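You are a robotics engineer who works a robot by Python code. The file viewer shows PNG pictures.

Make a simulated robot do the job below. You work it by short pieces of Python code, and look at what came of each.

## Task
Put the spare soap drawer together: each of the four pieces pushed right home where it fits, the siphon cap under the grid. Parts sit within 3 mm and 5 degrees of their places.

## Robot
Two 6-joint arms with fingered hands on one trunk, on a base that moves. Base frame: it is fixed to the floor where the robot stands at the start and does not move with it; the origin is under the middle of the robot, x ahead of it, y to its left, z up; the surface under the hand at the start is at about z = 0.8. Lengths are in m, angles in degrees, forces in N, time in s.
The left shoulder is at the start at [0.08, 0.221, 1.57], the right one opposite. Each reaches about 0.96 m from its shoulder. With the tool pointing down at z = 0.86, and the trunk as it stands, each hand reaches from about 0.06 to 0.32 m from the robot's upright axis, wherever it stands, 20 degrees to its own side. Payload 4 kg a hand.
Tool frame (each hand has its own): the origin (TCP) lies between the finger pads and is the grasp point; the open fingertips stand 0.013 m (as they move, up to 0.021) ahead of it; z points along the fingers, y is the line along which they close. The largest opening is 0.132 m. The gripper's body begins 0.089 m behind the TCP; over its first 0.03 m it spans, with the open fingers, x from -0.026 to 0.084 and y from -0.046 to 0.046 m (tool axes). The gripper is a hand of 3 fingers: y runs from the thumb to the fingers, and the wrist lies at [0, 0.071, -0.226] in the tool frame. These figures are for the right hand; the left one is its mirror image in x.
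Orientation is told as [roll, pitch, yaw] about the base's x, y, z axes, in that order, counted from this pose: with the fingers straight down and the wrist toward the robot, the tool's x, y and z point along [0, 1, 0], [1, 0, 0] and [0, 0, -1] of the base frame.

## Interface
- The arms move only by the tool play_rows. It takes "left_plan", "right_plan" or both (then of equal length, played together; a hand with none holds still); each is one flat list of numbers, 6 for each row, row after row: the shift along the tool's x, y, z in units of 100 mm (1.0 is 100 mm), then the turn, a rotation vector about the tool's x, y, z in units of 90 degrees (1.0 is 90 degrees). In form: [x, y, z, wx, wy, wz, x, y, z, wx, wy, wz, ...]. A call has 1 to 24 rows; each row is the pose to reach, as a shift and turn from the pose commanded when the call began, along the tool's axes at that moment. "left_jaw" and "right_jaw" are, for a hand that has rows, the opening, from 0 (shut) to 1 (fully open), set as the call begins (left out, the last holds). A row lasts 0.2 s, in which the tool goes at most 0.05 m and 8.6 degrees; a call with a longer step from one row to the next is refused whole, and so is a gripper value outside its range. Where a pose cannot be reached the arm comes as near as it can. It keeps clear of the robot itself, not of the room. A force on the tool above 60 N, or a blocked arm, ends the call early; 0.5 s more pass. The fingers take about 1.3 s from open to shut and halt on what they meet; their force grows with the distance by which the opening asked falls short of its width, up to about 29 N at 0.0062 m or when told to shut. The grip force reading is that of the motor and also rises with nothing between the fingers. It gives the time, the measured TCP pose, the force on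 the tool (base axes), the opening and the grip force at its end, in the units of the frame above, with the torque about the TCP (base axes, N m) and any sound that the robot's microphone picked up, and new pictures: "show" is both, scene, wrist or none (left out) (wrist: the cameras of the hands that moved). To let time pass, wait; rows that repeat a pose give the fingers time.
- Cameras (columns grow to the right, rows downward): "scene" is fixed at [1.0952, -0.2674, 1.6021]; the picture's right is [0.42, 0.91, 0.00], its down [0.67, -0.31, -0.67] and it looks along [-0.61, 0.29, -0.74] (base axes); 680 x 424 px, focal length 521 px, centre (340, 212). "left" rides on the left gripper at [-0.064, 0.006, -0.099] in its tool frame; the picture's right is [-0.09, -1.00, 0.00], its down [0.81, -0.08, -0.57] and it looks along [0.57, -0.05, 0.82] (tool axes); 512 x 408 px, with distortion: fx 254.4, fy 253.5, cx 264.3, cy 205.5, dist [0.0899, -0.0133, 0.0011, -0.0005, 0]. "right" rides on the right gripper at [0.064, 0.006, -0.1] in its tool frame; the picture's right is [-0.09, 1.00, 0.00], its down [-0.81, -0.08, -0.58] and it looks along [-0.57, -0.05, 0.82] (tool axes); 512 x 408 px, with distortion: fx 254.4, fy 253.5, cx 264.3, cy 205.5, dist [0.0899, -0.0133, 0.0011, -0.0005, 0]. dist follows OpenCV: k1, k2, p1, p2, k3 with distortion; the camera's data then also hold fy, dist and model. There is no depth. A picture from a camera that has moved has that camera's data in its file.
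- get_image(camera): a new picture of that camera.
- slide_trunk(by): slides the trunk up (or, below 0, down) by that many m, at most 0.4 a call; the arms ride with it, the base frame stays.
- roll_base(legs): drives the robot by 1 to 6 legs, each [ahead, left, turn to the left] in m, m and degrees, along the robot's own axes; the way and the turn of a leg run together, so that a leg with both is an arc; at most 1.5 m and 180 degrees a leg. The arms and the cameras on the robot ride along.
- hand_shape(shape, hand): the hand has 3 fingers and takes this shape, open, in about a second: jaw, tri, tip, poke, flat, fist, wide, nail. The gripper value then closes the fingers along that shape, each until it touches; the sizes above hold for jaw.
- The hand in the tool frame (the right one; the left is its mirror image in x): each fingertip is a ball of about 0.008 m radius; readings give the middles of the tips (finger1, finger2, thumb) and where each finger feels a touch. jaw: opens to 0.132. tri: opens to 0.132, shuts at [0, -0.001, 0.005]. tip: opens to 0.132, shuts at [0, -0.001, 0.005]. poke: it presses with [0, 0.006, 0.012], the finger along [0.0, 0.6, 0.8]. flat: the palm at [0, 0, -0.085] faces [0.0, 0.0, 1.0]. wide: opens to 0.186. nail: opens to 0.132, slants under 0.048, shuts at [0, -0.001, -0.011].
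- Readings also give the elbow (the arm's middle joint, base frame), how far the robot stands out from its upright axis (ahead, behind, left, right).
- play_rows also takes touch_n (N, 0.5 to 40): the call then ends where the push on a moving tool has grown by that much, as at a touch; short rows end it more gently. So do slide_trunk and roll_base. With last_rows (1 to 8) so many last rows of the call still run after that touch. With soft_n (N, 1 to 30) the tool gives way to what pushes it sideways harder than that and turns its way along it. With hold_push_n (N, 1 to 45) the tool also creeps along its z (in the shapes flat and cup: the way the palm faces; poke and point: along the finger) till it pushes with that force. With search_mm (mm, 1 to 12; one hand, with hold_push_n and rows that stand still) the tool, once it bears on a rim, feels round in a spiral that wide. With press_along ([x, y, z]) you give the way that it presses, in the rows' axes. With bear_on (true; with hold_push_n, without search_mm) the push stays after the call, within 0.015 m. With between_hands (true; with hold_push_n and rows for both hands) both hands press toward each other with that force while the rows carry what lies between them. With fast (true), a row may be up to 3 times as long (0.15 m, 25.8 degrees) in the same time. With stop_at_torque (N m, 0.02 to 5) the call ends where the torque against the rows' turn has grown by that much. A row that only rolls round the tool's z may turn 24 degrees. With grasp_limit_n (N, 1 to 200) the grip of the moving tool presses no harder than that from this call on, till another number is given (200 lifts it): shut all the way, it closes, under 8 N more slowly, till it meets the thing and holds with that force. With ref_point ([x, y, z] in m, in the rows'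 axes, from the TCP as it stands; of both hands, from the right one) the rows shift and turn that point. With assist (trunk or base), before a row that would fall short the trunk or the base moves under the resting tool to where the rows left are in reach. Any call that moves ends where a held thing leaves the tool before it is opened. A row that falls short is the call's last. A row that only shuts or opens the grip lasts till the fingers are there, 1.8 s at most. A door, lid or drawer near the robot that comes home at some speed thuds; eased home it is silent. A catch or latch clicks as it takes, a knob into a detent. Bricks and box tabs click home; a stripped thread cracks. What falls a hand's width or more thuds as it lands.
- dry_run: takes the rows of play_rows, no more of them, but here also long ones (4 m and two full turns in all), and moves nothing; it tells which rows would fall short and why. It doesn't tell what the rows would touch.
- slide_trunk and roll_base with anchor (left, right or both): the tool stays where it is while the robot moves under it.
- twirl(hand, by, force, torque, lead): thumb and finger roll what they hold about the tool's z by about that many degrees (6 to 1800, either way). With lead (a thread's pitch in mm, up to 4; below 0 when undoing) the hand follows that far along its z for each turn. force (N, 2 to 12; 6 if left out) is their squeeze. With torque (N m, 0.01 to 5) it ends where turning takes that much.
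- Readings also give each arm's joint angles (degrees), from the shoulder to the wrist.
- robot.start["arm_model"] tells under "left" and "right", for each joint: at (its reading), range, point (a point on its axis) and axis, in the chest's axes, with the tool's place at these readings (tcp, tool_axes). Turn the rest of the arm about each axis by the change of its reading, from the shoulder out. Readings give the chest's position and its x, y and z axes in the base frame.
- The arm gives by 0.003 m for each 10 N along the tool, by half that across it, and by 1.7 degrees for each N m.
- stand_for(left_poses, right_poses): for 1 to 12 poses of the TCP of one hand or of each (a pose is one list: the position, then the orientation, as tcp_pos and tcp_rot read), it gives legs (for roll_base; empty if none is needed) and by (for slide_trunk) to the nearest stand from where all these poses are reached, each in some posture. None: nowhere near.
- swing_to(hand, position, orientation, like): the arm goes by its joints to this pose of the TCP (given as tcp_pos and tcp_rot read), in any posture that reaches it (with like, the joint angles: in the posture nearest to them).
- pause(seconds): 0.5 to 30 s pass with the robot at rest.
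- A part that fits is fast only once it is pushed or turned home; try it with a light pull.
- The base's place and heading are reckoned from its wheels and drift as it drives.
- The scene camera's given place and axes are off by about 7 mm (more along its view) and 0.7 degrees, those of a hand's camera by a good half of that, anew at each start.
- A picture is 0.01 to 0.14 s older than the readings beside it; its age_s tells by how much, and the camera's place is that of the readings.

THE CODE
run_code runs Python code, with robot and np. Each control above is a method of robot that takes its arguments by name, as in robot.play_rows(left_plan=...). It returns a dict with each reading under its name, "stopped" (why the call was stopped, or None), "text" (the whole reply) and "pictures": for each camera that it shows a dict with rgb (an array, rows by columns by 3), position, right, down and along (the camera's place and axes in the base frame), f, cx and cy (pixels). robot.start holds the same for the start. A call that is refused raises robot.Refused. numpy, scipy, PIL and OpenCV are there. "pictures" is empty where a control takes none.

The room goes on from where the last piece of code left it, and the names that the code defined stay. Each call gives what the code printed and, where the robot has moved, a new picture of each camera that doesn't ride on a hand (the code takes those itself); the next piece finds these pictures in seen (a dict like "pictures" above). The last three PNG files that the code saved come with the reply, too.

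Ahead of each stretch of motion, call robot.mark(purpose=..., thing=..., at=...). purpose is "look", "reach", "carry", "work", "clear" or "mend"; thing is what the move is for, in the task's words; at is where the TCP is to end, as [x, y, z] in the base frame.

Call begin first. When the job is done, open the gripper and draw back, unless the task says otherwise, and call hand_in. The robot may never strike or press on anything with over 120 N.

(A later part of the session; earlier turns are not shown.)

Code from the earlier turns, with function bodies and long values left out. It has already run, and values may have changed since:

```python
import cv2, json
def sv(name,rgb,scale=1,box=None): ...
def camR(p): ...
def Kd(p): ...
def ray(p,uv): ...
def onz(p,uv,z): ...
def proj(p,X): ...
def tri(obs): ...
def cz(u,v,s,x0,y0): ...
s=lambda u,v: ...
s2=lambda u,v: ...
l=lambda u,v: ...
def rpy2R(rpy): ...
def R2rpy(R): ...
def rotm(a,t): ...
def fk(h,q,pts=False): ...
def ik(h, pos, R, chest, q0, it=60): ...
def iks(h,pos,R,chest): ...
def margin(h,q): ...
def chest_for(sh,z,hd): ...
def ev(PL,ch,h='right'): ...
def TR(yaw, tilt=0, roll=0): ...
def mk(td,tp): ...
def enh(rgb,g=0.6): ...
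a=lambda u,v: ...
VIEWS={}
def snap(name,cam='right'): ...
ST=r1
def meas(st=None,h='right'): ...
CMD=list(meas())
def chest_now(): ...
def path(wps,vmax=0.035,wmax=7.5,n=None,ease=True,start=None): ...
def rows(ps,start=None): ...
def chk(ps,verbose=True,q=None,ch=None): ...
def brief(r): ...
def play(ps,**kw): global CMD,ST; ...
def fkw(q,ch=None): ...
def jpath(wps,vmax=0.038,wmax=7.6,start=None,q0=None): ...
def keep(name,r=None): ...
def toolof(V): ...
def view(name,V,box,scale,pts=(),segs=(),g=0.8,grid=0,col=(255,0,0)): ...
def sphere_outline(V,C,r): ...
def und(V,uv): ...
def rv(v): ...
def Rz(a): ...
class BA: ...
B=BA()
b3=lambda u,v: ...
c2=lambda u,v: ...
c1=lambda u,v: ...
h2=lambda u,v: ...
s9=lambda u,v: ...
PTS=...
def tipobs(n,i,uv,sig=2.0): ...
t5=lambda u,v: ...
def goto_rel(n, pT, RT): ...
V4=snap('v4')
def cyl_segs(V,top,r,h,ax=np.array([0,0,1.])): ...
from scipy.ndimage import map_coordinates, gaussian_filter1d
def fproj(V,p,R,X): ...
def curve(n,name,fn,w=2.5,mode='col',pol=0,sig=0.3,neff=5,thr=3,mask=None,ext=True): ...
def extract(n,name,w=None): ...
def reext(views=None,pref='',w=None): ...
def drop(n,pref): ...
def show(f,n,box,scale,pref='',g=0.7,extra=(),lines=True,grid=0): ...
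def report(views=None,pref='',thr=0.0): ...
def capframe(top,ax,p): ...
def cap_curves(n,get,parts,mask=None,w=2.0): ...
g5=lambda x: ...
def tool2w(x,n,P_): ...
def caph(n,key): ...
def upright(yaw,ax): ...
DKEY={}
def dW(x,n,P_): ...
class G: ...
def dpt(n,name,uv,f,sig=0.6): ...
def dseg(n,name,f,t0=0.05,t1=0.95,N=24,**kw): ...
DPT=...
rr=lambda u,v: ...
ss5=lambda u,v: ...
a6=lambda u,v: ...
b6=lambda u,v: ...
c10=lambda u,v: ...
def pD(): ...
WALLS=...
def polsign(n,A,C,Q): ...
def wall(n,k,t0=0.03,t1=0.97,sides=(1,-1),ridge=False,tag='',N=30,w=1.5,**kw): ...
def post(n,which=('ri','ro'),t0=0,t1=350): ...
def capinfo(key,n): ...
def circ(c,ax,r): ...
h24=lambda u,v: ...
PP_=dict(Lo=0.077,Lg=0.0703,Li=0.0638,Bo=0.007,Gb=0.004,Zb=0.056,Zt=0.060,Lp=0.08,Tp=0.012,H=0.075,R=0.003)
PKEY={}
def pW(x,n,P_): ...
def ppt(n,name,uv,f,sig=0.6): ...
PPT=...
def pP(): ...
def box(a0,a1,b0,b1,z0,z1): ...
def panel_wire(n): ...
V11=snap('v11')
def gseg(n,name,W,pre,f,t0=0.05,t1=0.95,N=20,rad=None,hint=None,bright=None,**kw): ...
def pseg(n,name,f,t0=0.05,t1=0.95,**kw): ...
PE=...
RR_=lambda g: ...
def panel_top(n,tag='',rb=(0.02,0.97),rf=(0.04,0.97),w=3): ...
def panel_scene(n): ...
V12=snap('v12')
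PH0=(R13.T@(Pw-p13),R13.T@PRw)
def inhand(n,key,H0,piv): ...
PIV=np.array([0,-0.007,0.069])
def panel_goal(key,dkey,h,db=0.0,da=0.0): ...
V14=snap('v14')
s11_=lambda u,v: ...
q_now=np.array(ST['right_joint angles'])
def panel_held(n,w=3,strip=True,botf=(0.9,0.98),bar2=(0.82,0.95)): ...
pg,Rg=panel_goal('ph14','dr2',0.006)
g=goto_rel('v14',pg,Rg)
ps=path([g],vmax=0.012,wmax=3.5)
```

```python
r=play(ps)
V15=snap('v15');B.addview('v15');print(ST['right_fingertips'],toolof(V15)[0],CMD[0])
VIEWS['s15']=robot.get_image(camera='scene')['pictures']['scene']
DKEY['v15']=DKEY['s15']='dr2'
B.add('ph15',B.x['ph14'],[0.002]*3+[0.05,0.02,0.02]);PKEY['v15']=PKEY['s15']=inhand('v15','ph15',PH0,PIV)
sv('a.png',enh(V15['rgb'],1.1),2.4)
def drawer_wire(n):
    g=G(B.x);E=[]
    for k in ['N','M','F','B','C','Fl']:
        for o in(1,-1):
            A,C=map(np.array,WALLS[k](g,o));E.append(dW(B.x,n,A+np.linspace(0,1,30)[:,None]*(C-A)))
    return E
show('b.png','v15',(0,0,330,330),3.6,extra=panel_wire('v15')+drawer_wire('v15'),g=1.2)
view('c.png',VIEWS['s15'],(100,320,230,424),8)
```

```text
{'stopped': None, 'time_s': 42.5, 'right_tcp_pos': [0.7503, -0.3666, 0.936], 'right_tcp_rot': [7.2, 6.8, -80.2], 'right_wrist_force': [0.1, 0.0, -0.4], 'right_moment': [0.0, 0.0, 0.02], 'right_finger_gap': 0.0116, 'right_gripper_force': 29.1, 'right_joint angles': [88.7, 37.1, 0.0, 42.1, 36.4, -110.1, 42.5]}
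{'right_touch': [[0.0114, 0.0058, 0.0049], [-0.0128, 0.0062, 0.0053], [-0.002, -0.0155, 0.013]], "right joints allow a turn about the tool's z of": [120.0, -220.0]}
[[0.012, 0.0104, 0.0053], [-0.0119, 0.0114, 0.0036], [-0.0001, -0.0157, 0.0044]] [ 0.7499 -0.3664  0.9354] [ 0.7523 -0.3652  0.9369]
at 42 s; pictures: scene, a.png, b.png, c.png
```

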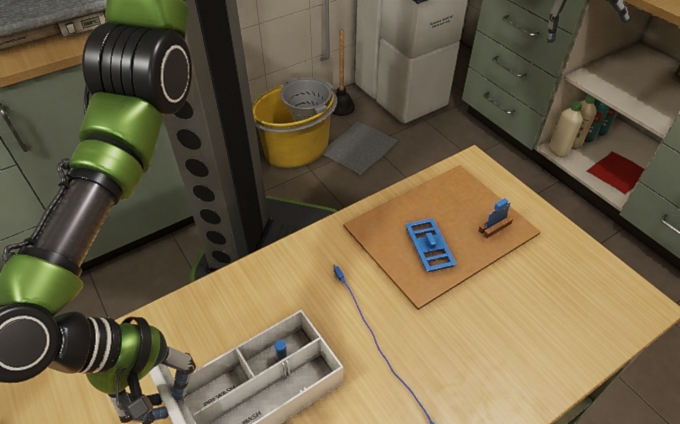

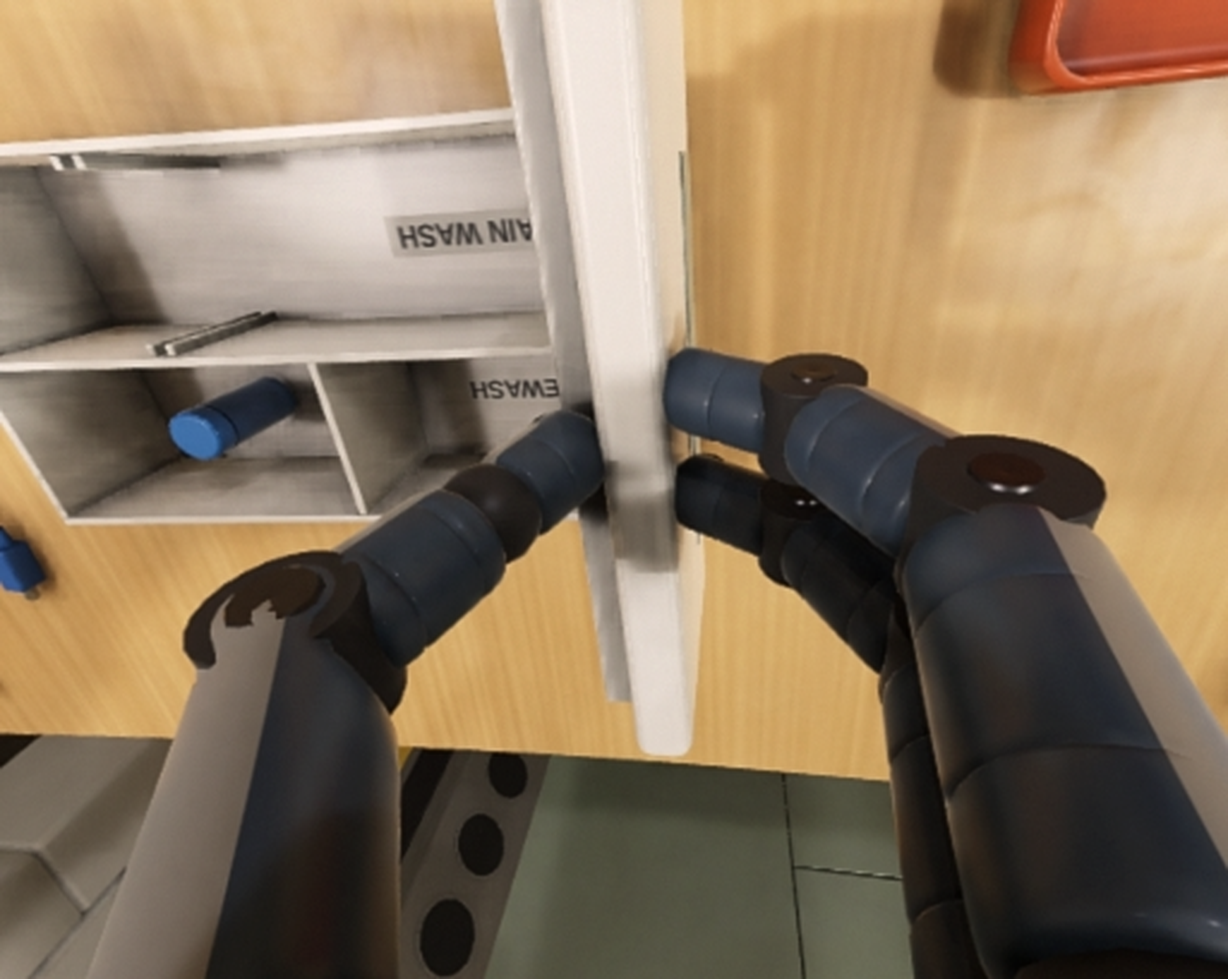

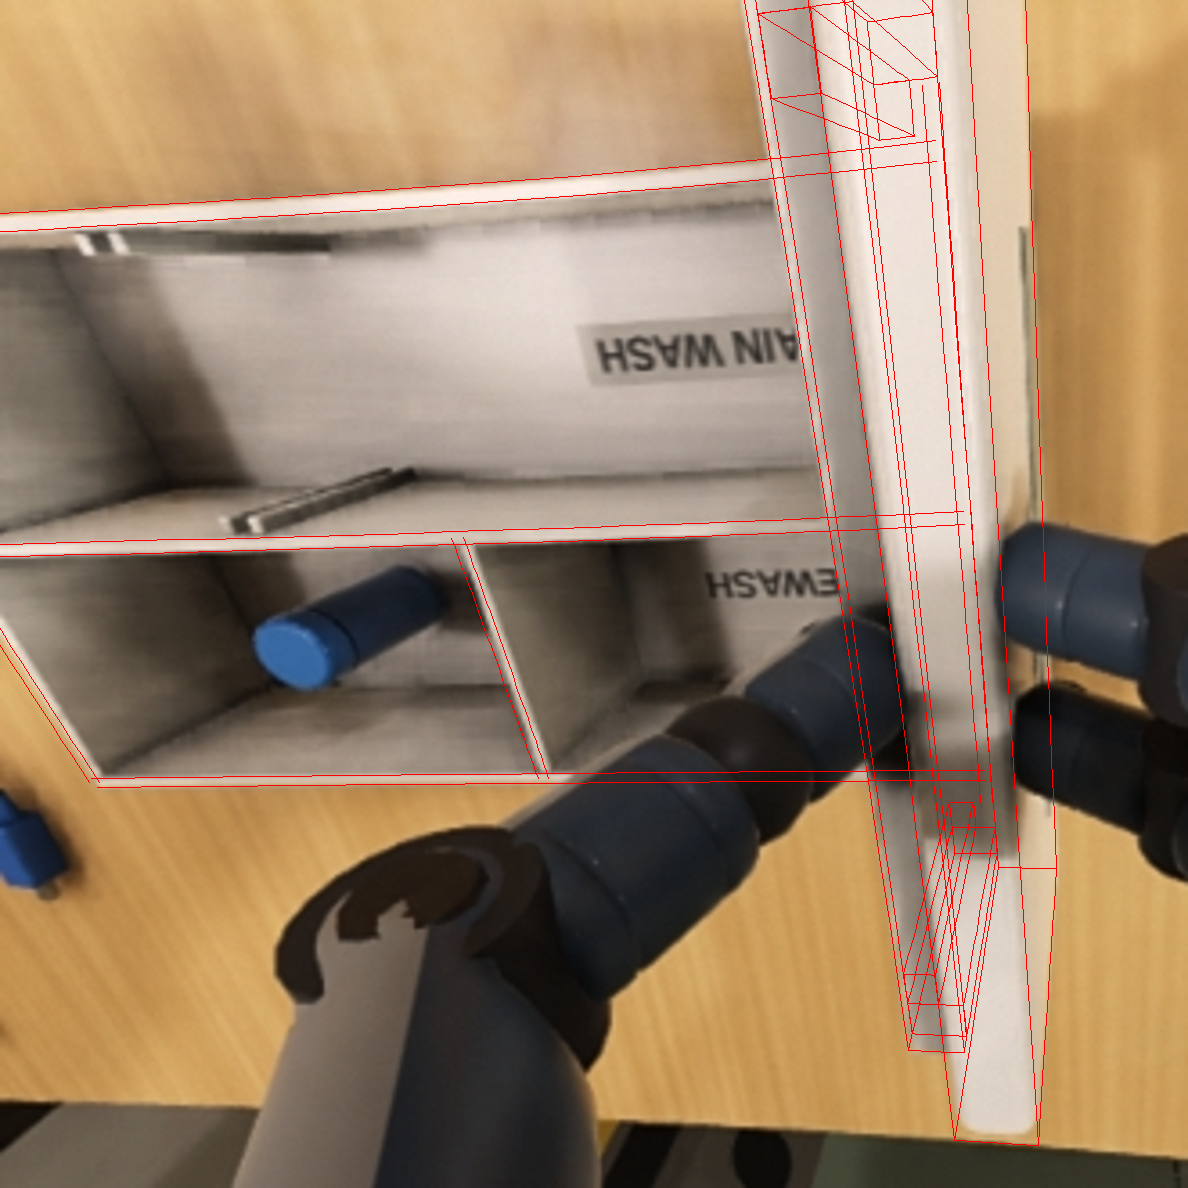

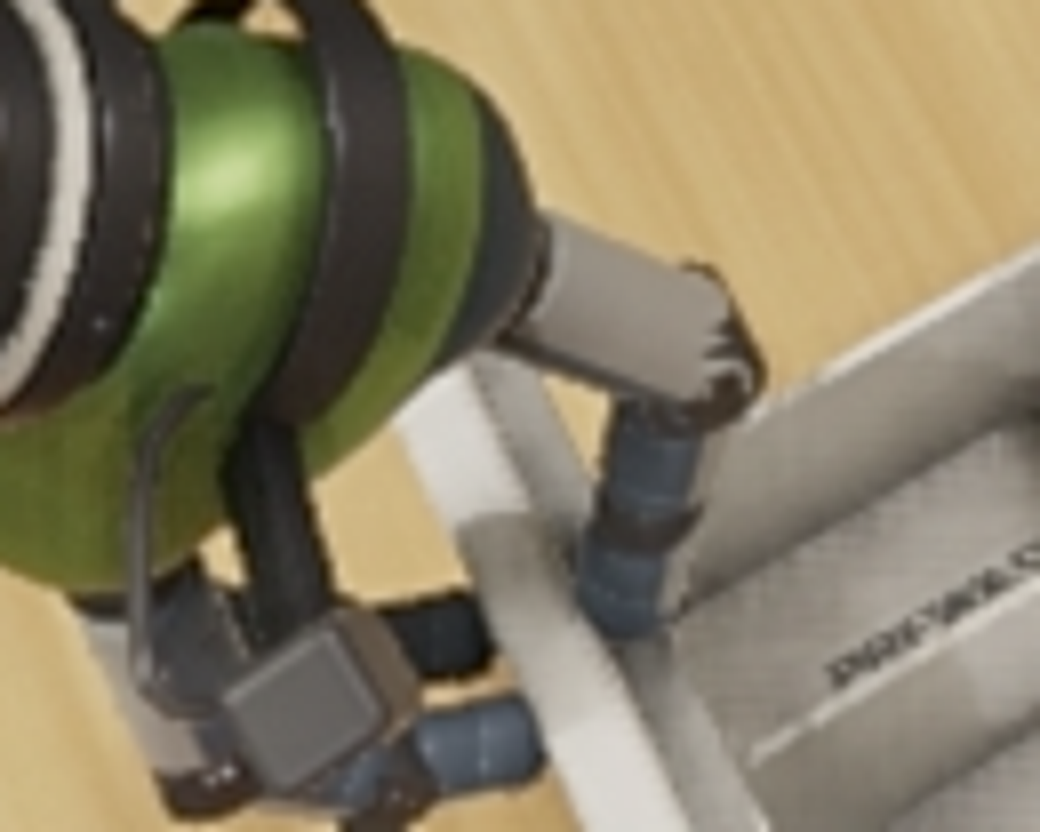

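```python
wall('v15','F',0.15,0.7,w=3);wall('v15','M',0.03,0.76,w=3);wall('v15','N',0.03,0.5,w=3);wall('v15','B',0.04,0.3,w=3.5);wall('v15','C',0.08,0.9,w=3)
for _ in range(2): B.solve(['d_v15'],verbose=False);reext(['v15'],w=1.3)
panel_held('v15',w=2,botf=(0.78,0.98),bar2=(0.895,0.97),strip=False)
ppt('v15','sRt',(283,62.6),PPT['sRt'],0.5);ppt('v15','sLt',(290.3,226),PPT['sLt'],0.8)
def gray(V): return V['rgb'].astype(float)@[.3,.59,.11]
def floorpatch(n,a,b,ha,hb,st=0.0004):
    A,Bb=np.meshgrid(np.arange(-ha,ha+1e-9,st)+a,np.arange(-hb,hb+1e-9,st)+b,indexing='ij');X=dW(B.x,n,np.c_[A.ravel(),Bb.ravel(),np.full(A.size,B.x['Dzf'][0])])
    uv=fproj(VIEWS[n],*B.cam(n),X);return map_coordinates(gray(VIEWS[n]),[uv[:,1],uv[:,0]],order=3).reshape(A.shape).astype(np.float32)
def floormatch(name,ref,others,a,b,ha=0.009,hb=0.009,st=0.0002):
    B.add(name,[a,b]);fn=lambda n:(lambda x:dW(x,n,np.r_[x[name],x['Dzf']]))
    B.point(ref,name,fproj(VIEWS[ref],*B.cam(ref),fn(ref)(B.x)[None])[0],0.2,fn=fn(ref))
    T=floorpatch(ref,a,b,ha,hb,st)
    for n in others:
        I=floorpatch(n,a,b,ha+0.003,hb+0.003,st);C=cv2.matchTemplate(I,T,cv2.TM_CCOEFF_NORMED);i,j=np.unravel_index(C.argmax(),C.shape)
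        da,db=(i-(C.shape[0]-1)/2)*st,(j-(C.shape[1]-1)/2)*st;print(name,n,round(float(C.max()),2),round(da*1000,2),round(db*1000,2))
        if C.max()>0.8: B.point(n,name,fproj(VIEWS[n],*B.cam(n),dW(B.x,n,[[a+da,b+db,B.x['Dzf'][0]]]))[0],0.2,fn=fn(n))
def toD(n,uv,z):
    X=onz(B.V(n),uv,z);d=B.x[DKEY.get(n,'dr')];return Rz(d[2]).T@(X-[d[0],d[1],0])
for i,uv in enumerate([(440,236),(490,231),(520,386)]):
    q=toD('v14',h24(*uv),B.x['Dzf'][0]);print(q);floormatch('txt%d'%i,'v14',['v15'],q[0],q[1])
B.obs['tie15']=(None,lambda x,p,R:(x['ph15']-x['ph14'])/np.array([2e-4,2e-4,2e-4,0.01,0.003,0.003]))
for _ in range(2): B.solve(it=4);reext(['v15'],w=1.3)
def panel_rel(n):
    g_=G(B.x);gp=G(B.x,'P');d=B.x[DKEY[n]];Q=Rz(d[2])
    X=pW(B.x,n,[(-0.069,gp.Gb/2,0),(0.069,gp.Gb/2,0),(0,gp.Gb/2,0),(0,gp.Gb/2,gp.Zb)]);X=(X-[d[0],d[1],0])@Q-[(g_.fN+g_.fF)/2,g_.bF,g_.zt]
    print('groove L,R,mid,top (mm)',(X*1000).round(2).tolist());return X
report(['v15'],thr=0.2);pD();print(B.x['ph14'],B.x['ph15'],B.x['d_v15']);panel_rel('v15')
show('a.png','v15',(0,0,330,330),3.6,g=1.2)
```

```text
[ 0.0292 -0.1401  0.8044]
txt0 v15 0.97 0.0 0.0
[ 0.0294 -0.1586  0.8044]
txt1 v15 0.95 0.0 0.0
[-0.0302 -0.158   0.8044]
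txt2 v15 0.96 0.0 0.0
rms 0.46214555471000335 it 3
rms 0.4622530423872164 it 3
v15/p_barbt n14 -0.53±0.39
{'zt': np.float64(858.2), 'zf': np.float64(804.0), 'zp': np.float64(840.6), 'zr': np.float64(856.0), 'aN': np.float64(-60.3), 'aF': np.float64(60.4), 'aP': np.float64(-30.2), 'fN': np.float64(-69.1), 'fF': np.float64(69.1), 'bC': np.float64(-119.8), 'bF': np.float64(-229.6), 'bP': np.float64(-58.3), 'bS': np.float64(-68.4), 't': np.float64(2.8), 'tf': np.float64(2.8), 'rt': np.float64(2.6), 'rg': np.float64(4.1), 'rd': np.float64(4.5), 'ro': np.float64(4.8), 'ri': np.float64(3.4), 'zb': np.float64(800.8)} [ 0.7176 -0.1262  0.1449] 8.304134887673184
[ 0.      0.0007  0.002  -0.1717  0.0148 -0.0078] [-0.      0.0007  0.002  -0.1767  0.0134 -0.0038] [ 0.      0.0003  0.0005  0.0016 -0.0001 -0.0005]
groove L,R,mid,top (mm) [[-69.92, 0.18, 5.14], [68.07, 0.79, 6.56], [-0.93, 0.48, 5.85], [-1.51, 1.18, 62.38]]
at 42 s; pictures: a.png
```

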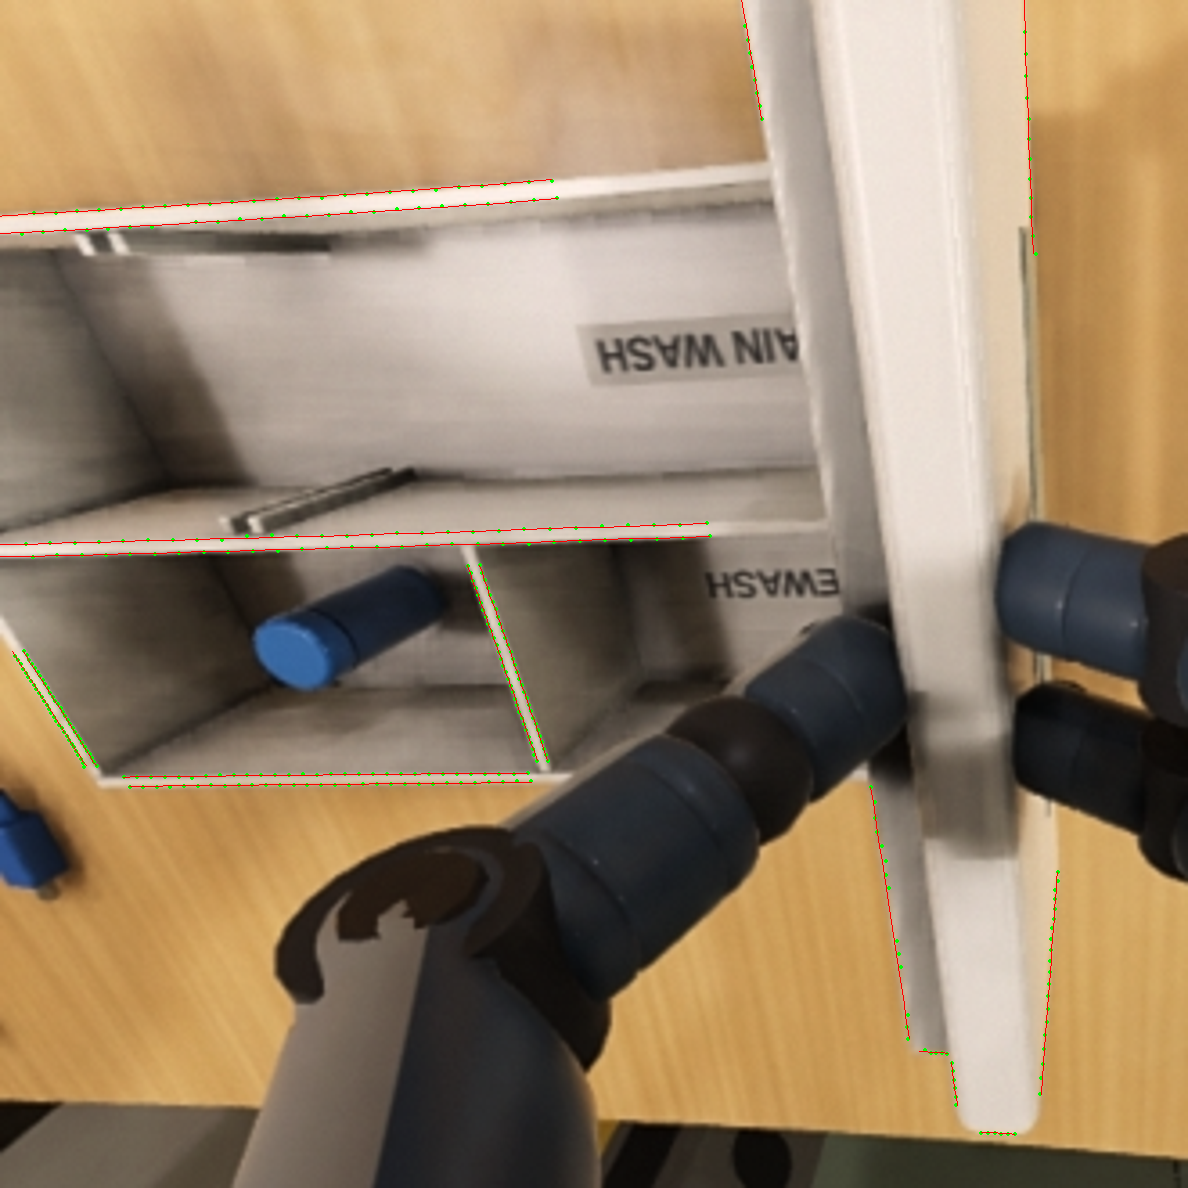

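```python
pg,Rg=panel_goal('ph15','dr2',0.0);gp0=goto_rel('v15',pg,Rg);print(gp0[0]-CMD[0],R2rpy(gp0[1]),R2rpy(CMD[1]))
hs=[0.0045,0.003,0.002,0.001,0,-0.001,-0.002,-0.0035,-0.005,-0.007,-0.010,-0.013,-0.016,-0.019,-0.021]
ps=[(gp0[0]+[0,0,h],gp0[1]) for h in hs]
o=chk(ps,False);print(max(e for q,e in o),o[-1][0])
r=play(ps,touch_n=3)
print(pg,np.array(r['right_tcp_pos'])-pg)
V16=snap('v16');B.addview('v16')
sv('a.png',enh(V16['rgb'],1.1),2.4)
```

```text
[ 0.0018 -0.0011 -0.006 ] [  6.0867   7.5923 -80.6756] [  6.678    6.8802 -80.3503]
0.00017785466113373984 [  87.9103   44.3928    0.       23.1333   34.7562 -100.9767   37.4224]
{'stopped': None, 'time_s': 45.9, 'right_tcp_pos': [0.7541, -0.3682, 0.9097], 'right_tcp_rot': [6.4, 7.7, -80.7], 'right_wrist_force': [-0.4, -0.5, -0.4], 'right_moment': [0.01, 0.0, 0.0], 'right_finger_gap': 0.0126, 'right_gripper_force': 28.5, 'right_joint angles': [88.7, 44.3, 0.0, 23.7, 35.0, -101.6, 36.7]}
{'right_touch': [[0.0112, 0.007, 0.0052], [-0.0123, 0.0064, 0.0047], [-0.0032, -0.0166, 0.0126]], "right joints allow a turn about the tool's z of": [120.0, 0.0]}
[ 0.752  -0.3672  0.9302] [ 0.0021 -0.001  -0.0205]
at 46 s; pictures: scene, a.png
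```

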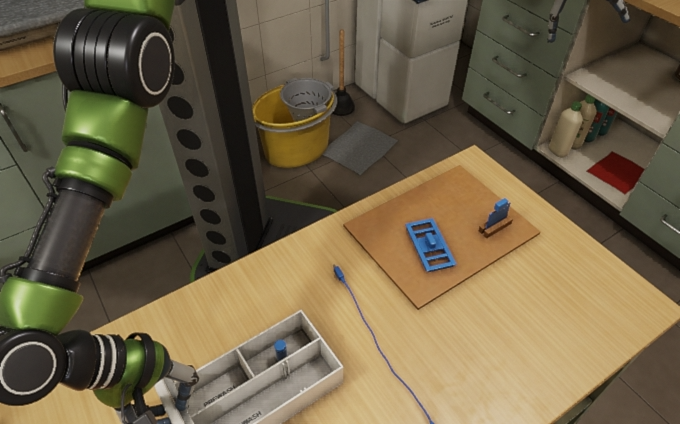

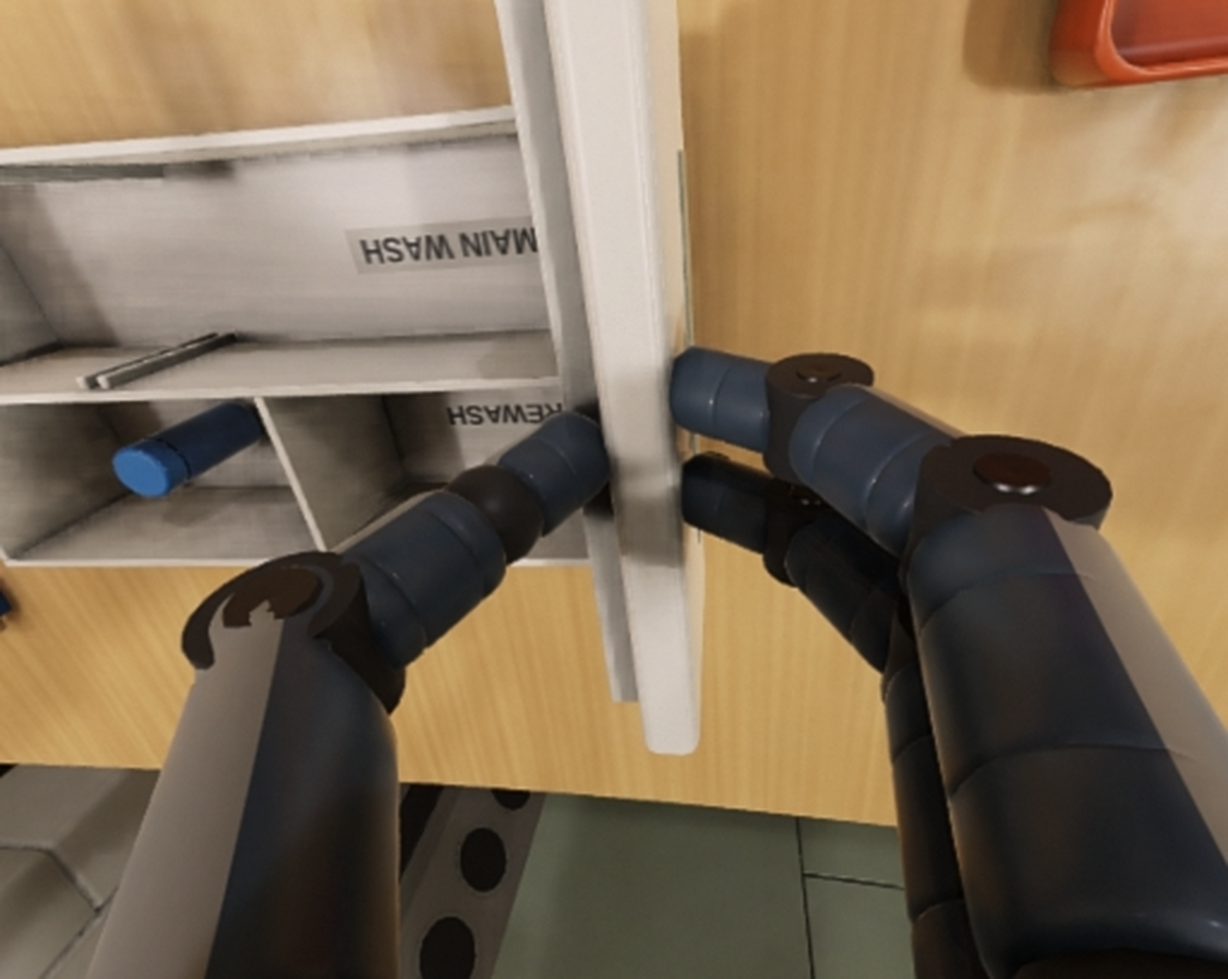

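```python
B.add('dr3',B.x['dr2'],[0.002,0.002,0.01]);DKEY['v16']=DKEY['s16']='dr3';VIEWS['s16']=seen['scene']
B.add('ph16',B.x['ph15'],[0.001]*3+[0.03,0.01,0.01]);PKEY['v16']=PKEY['s16']=inhand('v16','ph16',PH0,PIV)
for k in['N','M','F','B','C']: wall('s16',k,0.05,0.75 if k in 'NM' else 0.95,ridge=True,w=2)
wall('v16','F',0.33,0.76,w=4);wall('v16','M',0.15,0.8,w=4);wall('v16','N',0.03,0.5,w=4);wall('v16','C',0.08,0.9,w=4)
for _ in range(2): B.solve(['d_v16','dr3'],verbose=False);reext(['v16','s16'],w=1.5)
panel_held('v16',w=3,botf=(0.78,0.98),bar2=(0.895,0.97),strip=False)
for _ in range(2): B.solve(['d_v16','dr3','ph16'],verbose=False);reext(['v16'],w=1.5)
report(['v16','s16'],thr=0.2);print(B.x['dr2'],B.x['dr3'],B.x['ph16'],B.x['d_v16']);panel_rel('v16')
show('a.png','v16',(0,0,330,330),3.6,g=1.2)
```

```text
v16/p_barbt n9 0.39±0.95 | v16/p_barL n6 0.11±0.65 | v16/p_topB n6 -0.56±0.05
[ 0.7132 -0.1298  0.1613] [ 0.7132 -0.1298  0.165 ] [ 0.0007 -0.0002  0.0023 -0.1524  0.014   0.0034] [-0.0003  0.0008 -0.      0.0006 -0.0003 -0.0001]
groove L,R,mid,top (mm) [[-68.12, 0.08, -20.33], [69.88, 0.23, -20.75], [0.88, 0.15, -20.54], [1.05, -1.32, 35.98]]
at 46 s; pictures: a.png
```

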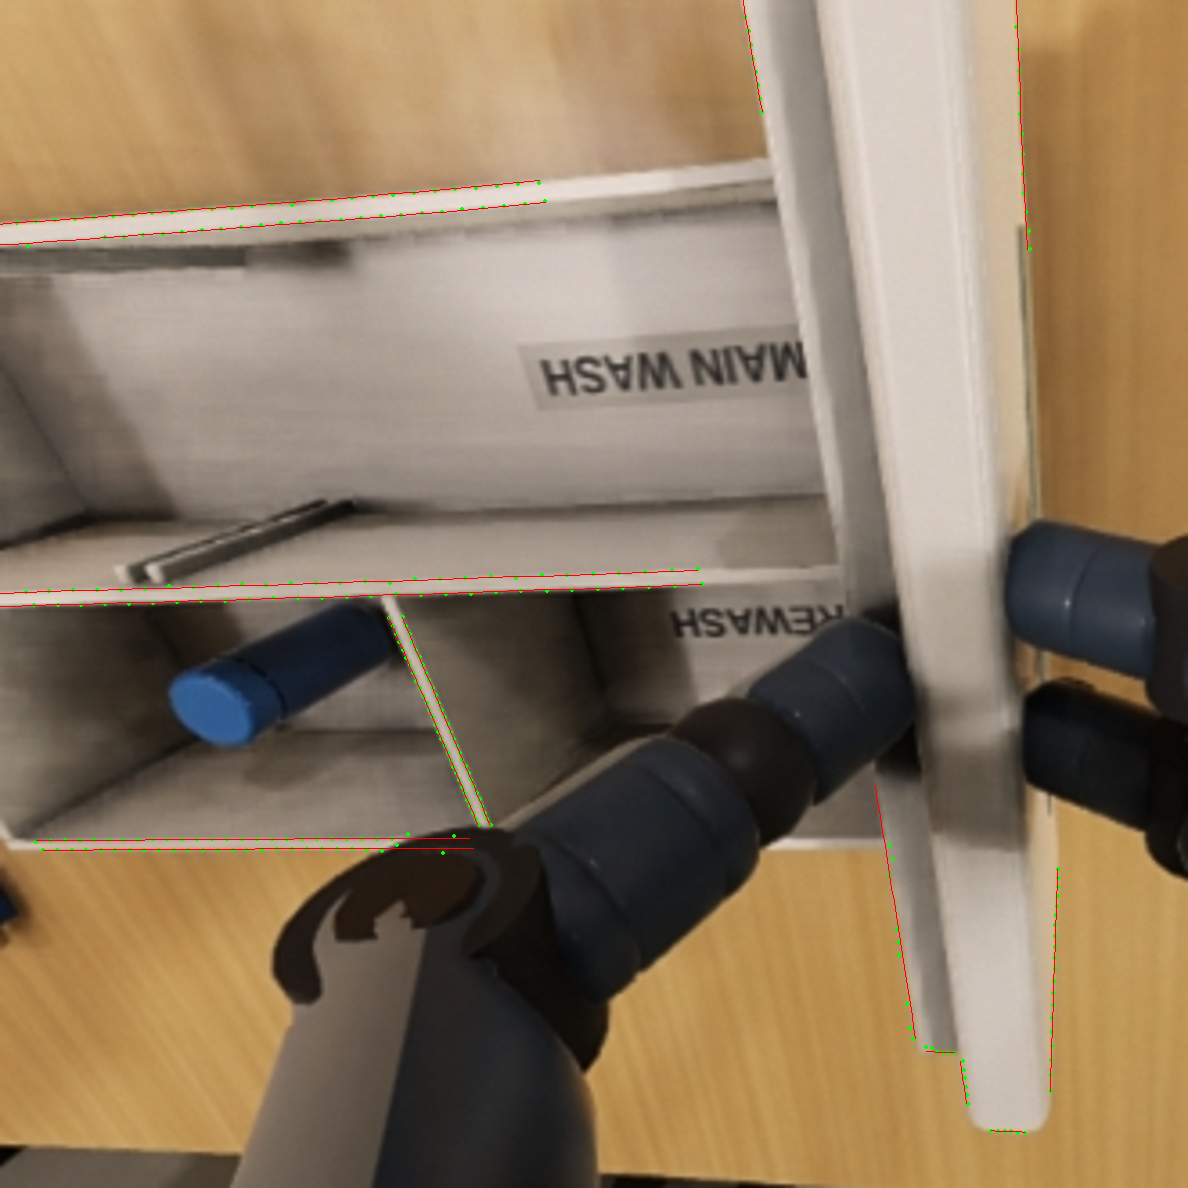

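```python
robot.mark(purpose='work',thing='front panel',at=[0.753,-0.368,0.873])
z16=ST['right_tcp_pos'][2]
r=robot.slide_trunk(by=-0.044,touch_n=20);ST=r;CMD=list(meas());brief(r);print(r['trunk travel left (down, up)'],'travel',z16-r['right_tcp_pos'][2],r['right_fingertips'])
V17=snap('v17');B.addview('v17');VIEWS['s17']=robot.get_image(camera='scene')['pictures']['scene']
sv('a.png',enh(V17['rgb'],1.1),2.4)
```

```text
{'stopped': None, 'time_s': 49.6, 'right_tcp_pos': [0.7552, -0.3694, 0.8739], 'right_tcp_rot': [6.8, 7.2, -80.7], 'right_wrist_force': [-2.3, -0.4, 18.0], 'right_moment': [-0.08, 0.03, 0.0], 'right_finger_gap': 0.0138, 'right_gripper_force': 28.5, 'right_joint angles': [88.7, 44.6, 0.0, 24.0, 35.1, -101.9, 37.0]}
{'right_touch': [[0.0113, 0.0062, 0.0053], [-0.0117, 0.0078, 0.0054], [-0.0007, -0.0089, 0.0044]], 'heard': 'snap'}
[-0.738, 0.102] travel 0.03579999999999994 [[0.0118, 0.0121, 0.0053], [-0.0115, 0.0125, 0.0049], [-0.0004, -0.0126, 0.0016]]
at 50 s; pictures: scene, a.png
```

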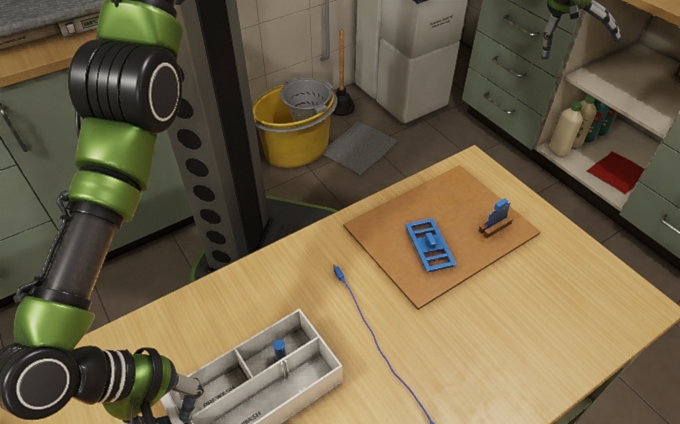

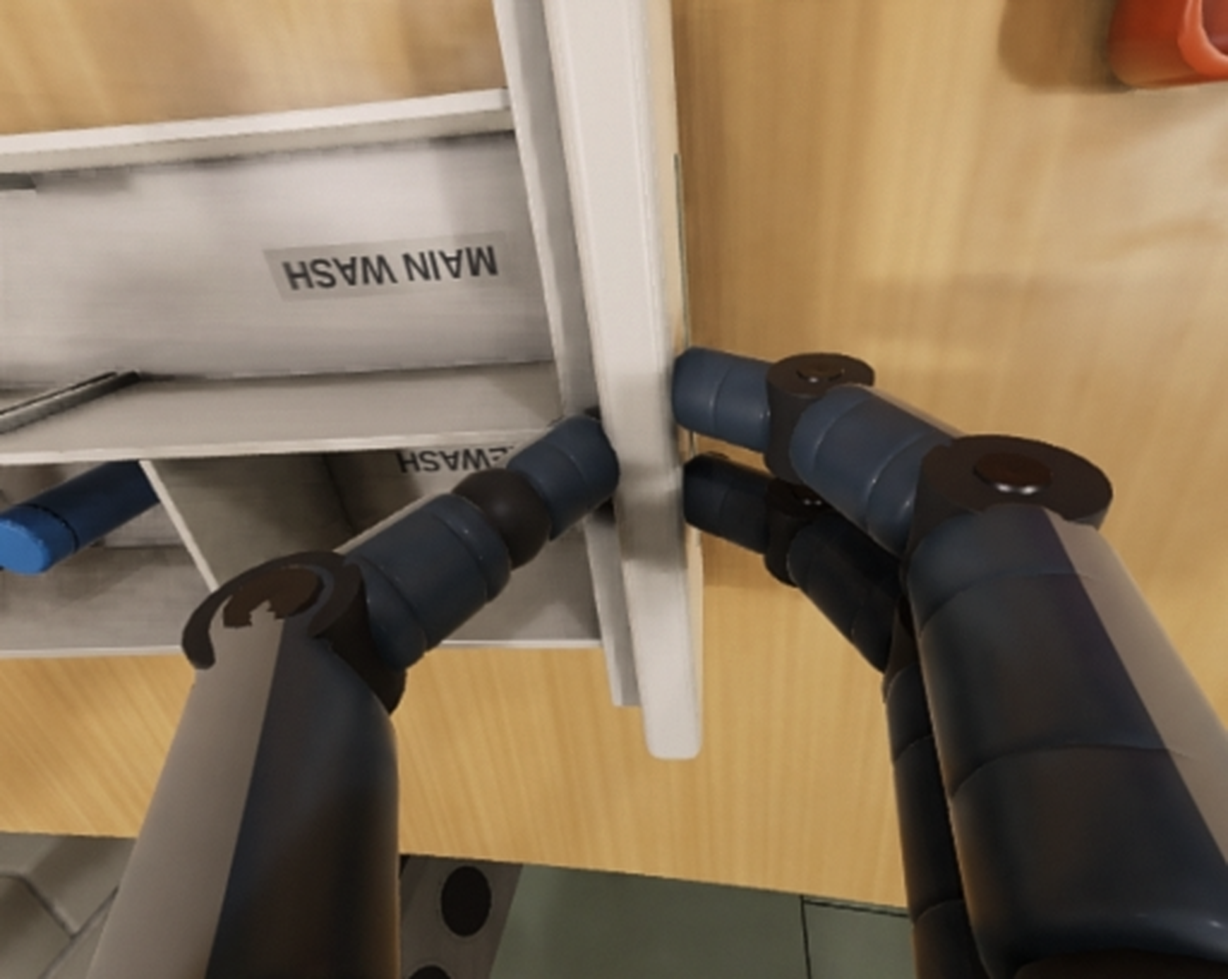

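```python
CMD[0]=CMD[0]-[0,0,0.008]
p0,Rc0=CMD[0].copy(),CMD[1]
ps=[(p0+[0,0,h],Rc0) for h in [0.003,0.006,0.008,0.0095,0.0105,0.0105,0.0105]]
r=play(ps,touch_n=24)
V18=snap('v18');B.addview('v18');VIEWS['s18']=robot.get_image(camera='scene')['pictures']['scene']
sv('a.png',enh(V18['rgb'],1.1),2.4)
```

```text
{'stopped': None, 'time_s': 51.5, 'right_tcp_pos': [0.7523, -0.3678, 0.8763], 'right_tcp_rot': [6.4, 7.3, -80.7], 'right_wrist_force': [0.4, 0.1, -2.9], 'right_moment': [-0.2, -0.01, -0.01], 'right_finger_gap': 0.0144, 'right_gripper_force': 28.4, 'right_joint angles': [88.6, 41.5, 0.0, 30.7, 35.4, -104.7, 39.2]}
{'left_mean force': [-0.22, 0.05, 0.37], 'right_mean force': [-0.05, -0.21, -2.98], 'right_touch': [[0.0108, 0.0065, 0.0047], [-0.0123, 0.0078, 0.0053], [0.0003, -0.0076, 0.001]], "right joints allow a turn about the tool's z of": [120.0, -20.0]}
at 52 s; pictures: scene, a.png
```

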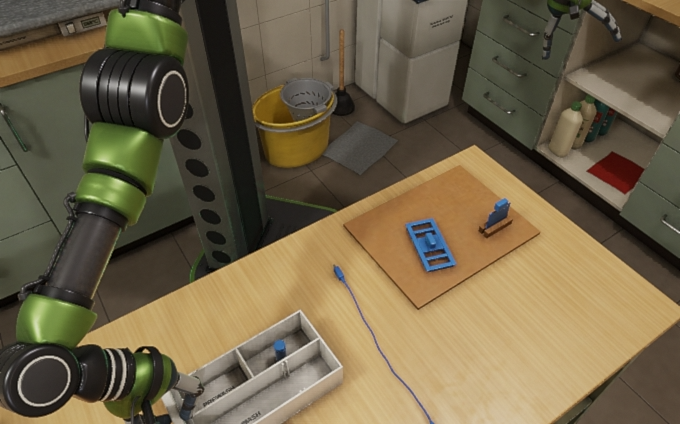

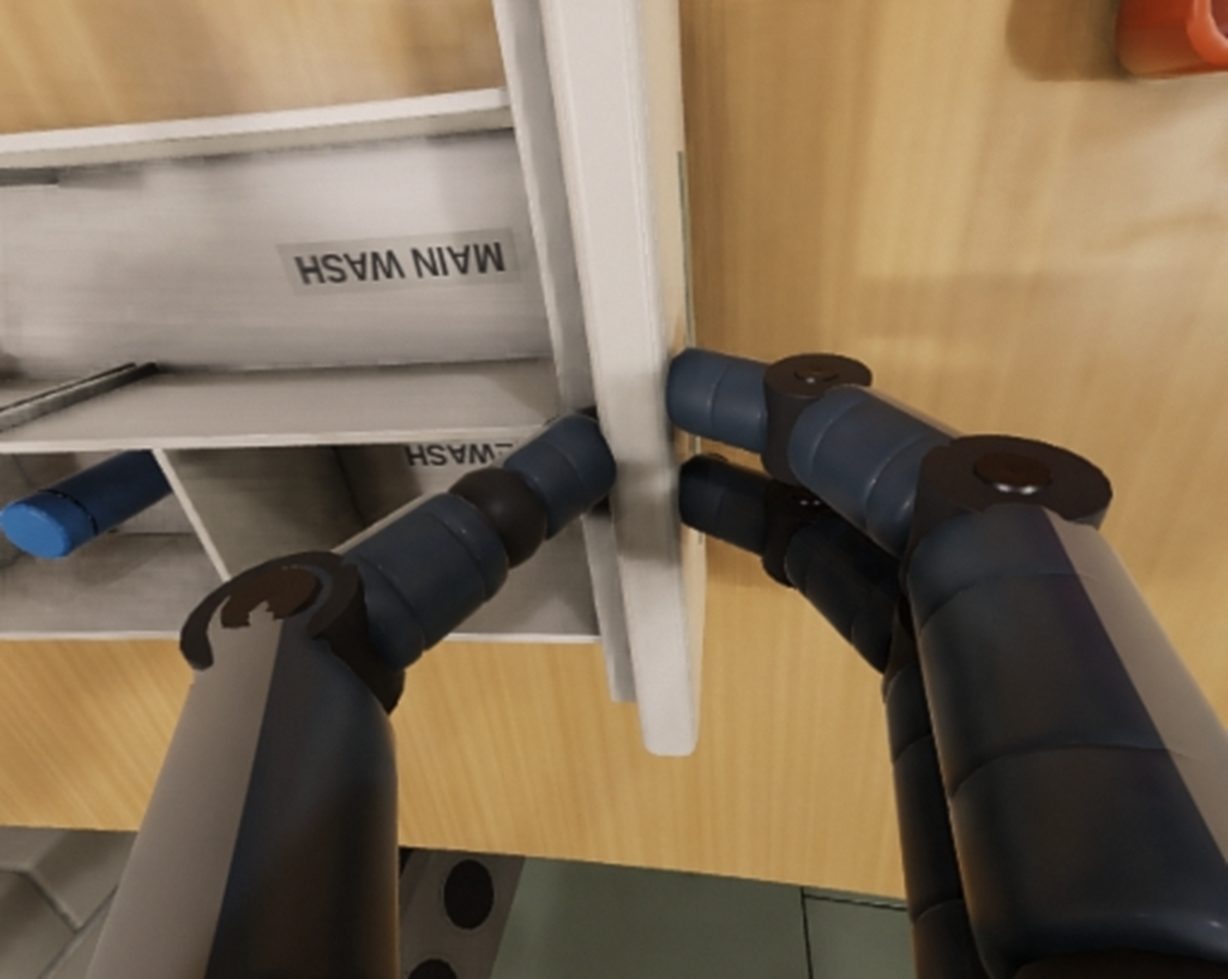

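```python
view('a.png',V4,(310,20,512,230),5.5,g=0.6,grid=20)
view('b.png',V11,(85,50,230,125),8,g=0.6,grid=20)
view('c.png',V12,(35,55,220,145),6.5,g=0.6,grid=20)
```

```text
at 52 s; pictures: a.png, b.png, c.png
```

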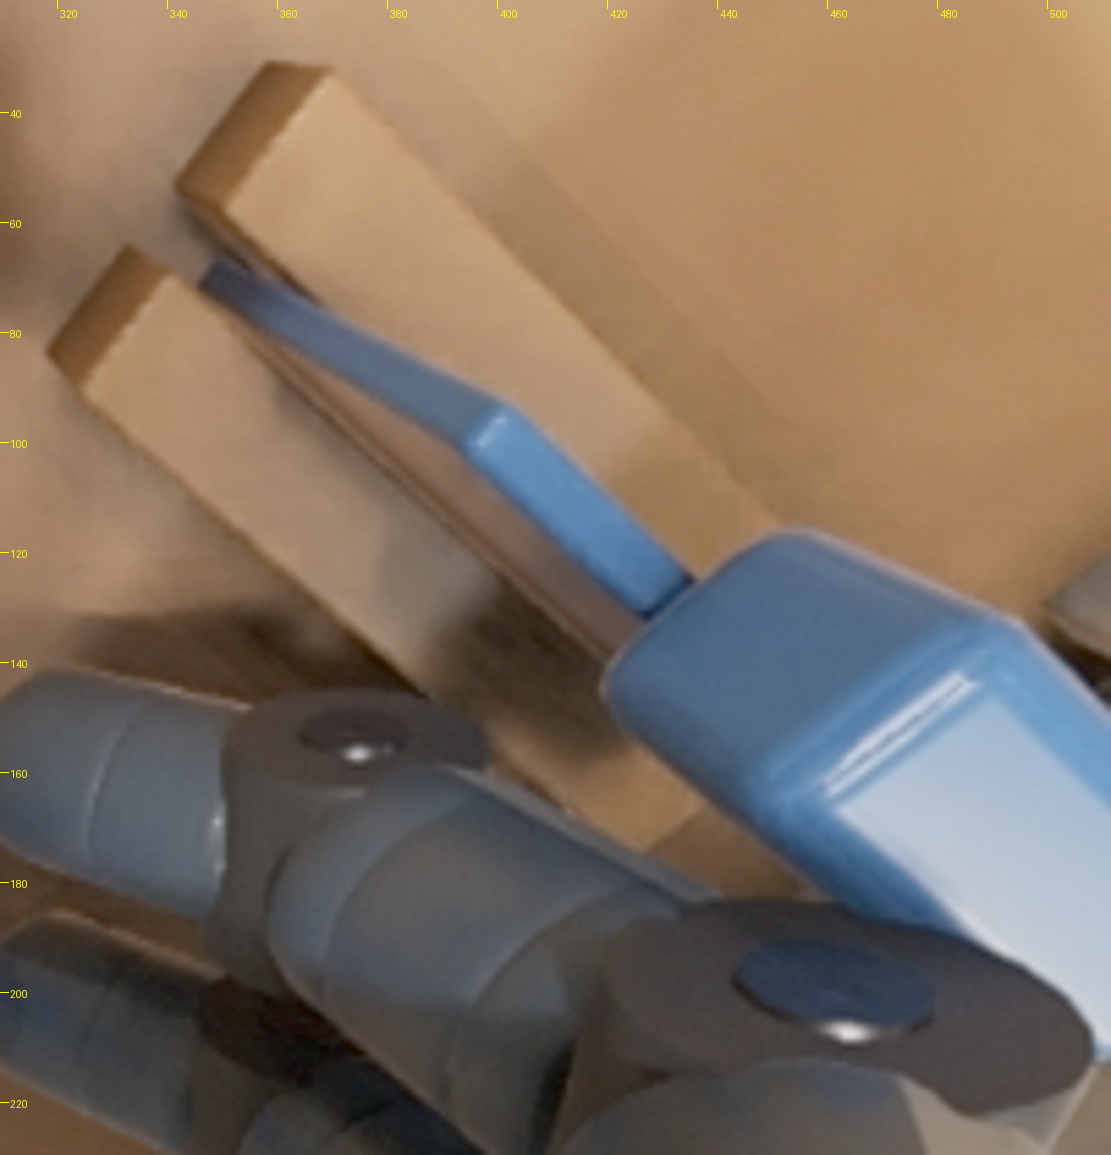

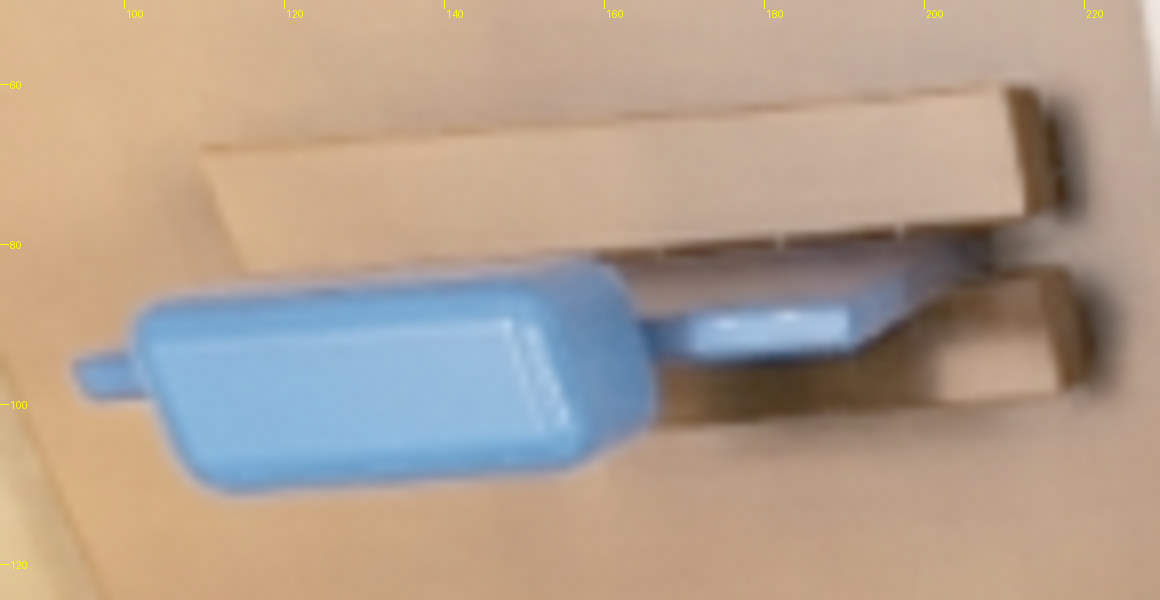

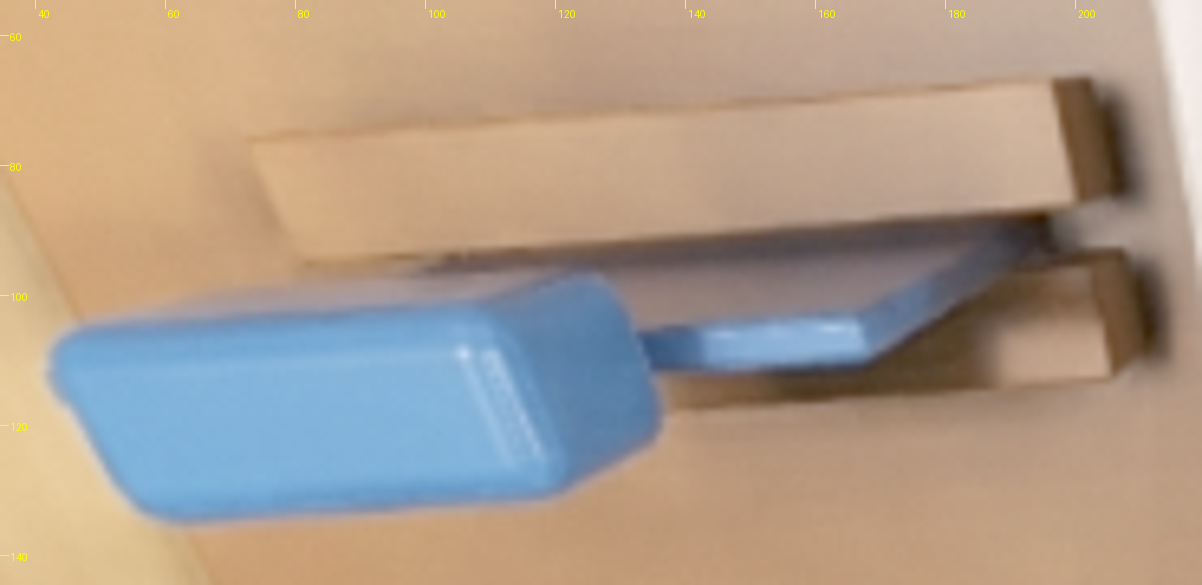

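```python
VP=dict(W=0.0275,H=0.052,t=0.003,Lt=0.015,Tt=0.006,Z0=0.052,Z1=0.072,R=0.0025,r=0.0006)
for k,v in VP.items(): B.add('V'+k,v,{'R':0.0005,'r':0.0001,'t':0.001}.get(k,0.005))
B.add('div0',[0.611,0.302,np.radians(99),0,0],[0.02,0.02,0.1,0.05,0.01])
VKEY={}
def vW(x,n,P_):
    k=VKEY.get(n)
    if k is None:
        d=x['div0'];return np.asarray(P_,float)@(Rz(d[2])@rv(np.array([d[3],d[4],0]))).T+[d[0],d[1],x['m2'][2]]
    return k(x,np.asarray(P_,float))
def vpt(n,name,uv,f,sig=0.8): B.point(n,'vp_'+name,uv,sig,fn=lambda x:vW(x,n,f(G(x,'V'))))
VPT={'tP':lambda g:(g.W,0,g.H),'tM':lambda g:(-g.W,0,g.H),'bP':lambda g:(g.W,0,0),'bM':lambda g:(-g.W,0,0),'tab':lambda g:(0,0,g.Z1)}
a4=lambda u,v:cz(u,v,5.5,310,20);a11=lambda u,v:cz(u,v,8,85,50);a12=lambda u,v:cz(u,v,6.5,35,55)
for n in PTS['dvc']: B.obs.pop((n,'dvc'))
B.x.pop('dvc')
for n,k,uv in [('v4','tP',a4(487,425)),('v3','tP',b3(252,260)),('v11','tP',a11(75,380)),('v3','tM',b3(595,577)),('v11','tM',a11(852,328)),('v12','tM',a12(868,335)),('v1','tM',c1(785,668)),
  ('v4','bP',a4(208,273)),('v3','bP',b3(160,205)),('v11','bM',a11(988,245)),('v12','bM',a12(1050,228)),('v3','tab',b3(495,468)),('v11','tab',a11(358,385)),('v12','tab',a12(305,418)),('v2','tab',c2(782,515))]: vpt(n,k,uv,VPT[k],1.0 if k!='tab' else 2)
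for n,uv in [('v11',a11(203,148)),('v12',a12(250,140))]: B.point(n,'Ato',uv,0.6)
for n,uv in [('v11',a11(248,272)),('v12',a12(305,265))]: B.point(n,'Ati',uv,0.8)
FV=['V'+k for k in VP]+['div0']
B.solve(FV)
def pV(): print({k:round(float(B.x['V'+k][0])*1000,1) for k in VP},B.x['div0'],np.degrees(B.x['div0'][2:]))
pV()
def div_wire(n):
    g=G(B.x,'V');return [vW(B.x,n,e) for e in box(-g.W,g.W,-g.t/2,g.t/2,0,g.H)+box(-g.Lt,g.Lt,-g.Tt,g.Tt,g.Z0,g.Z1)]
show('a.png','v4',(310,20,512,230),5.5,pref='v_',extra=div_wire('v4'))
show('b.png','v12',(35,55,220,145),6.5,pref='v_',extra=div_wire('v12'))
show('c.png','s14',(470,190,525,245),16,pref='v_',extra=div_wire('s14'))
```

```text
rms 1.421429129994804 it 7
{'W': 27.9, 'H': 54.9, 't': 3.0, 'Lt': 15.0, 'Tt': 6.0, 'Z0': 52.0, 'Z1': 71.8, 'R': 2.5, 'r': 0.6} [ 0.6118  0.2986  1.7049 -0.0168 -0.0067] [97.6813 -0.9632 -0.3843]
at 52 s; pictures: a.png, b.png, c.png
```

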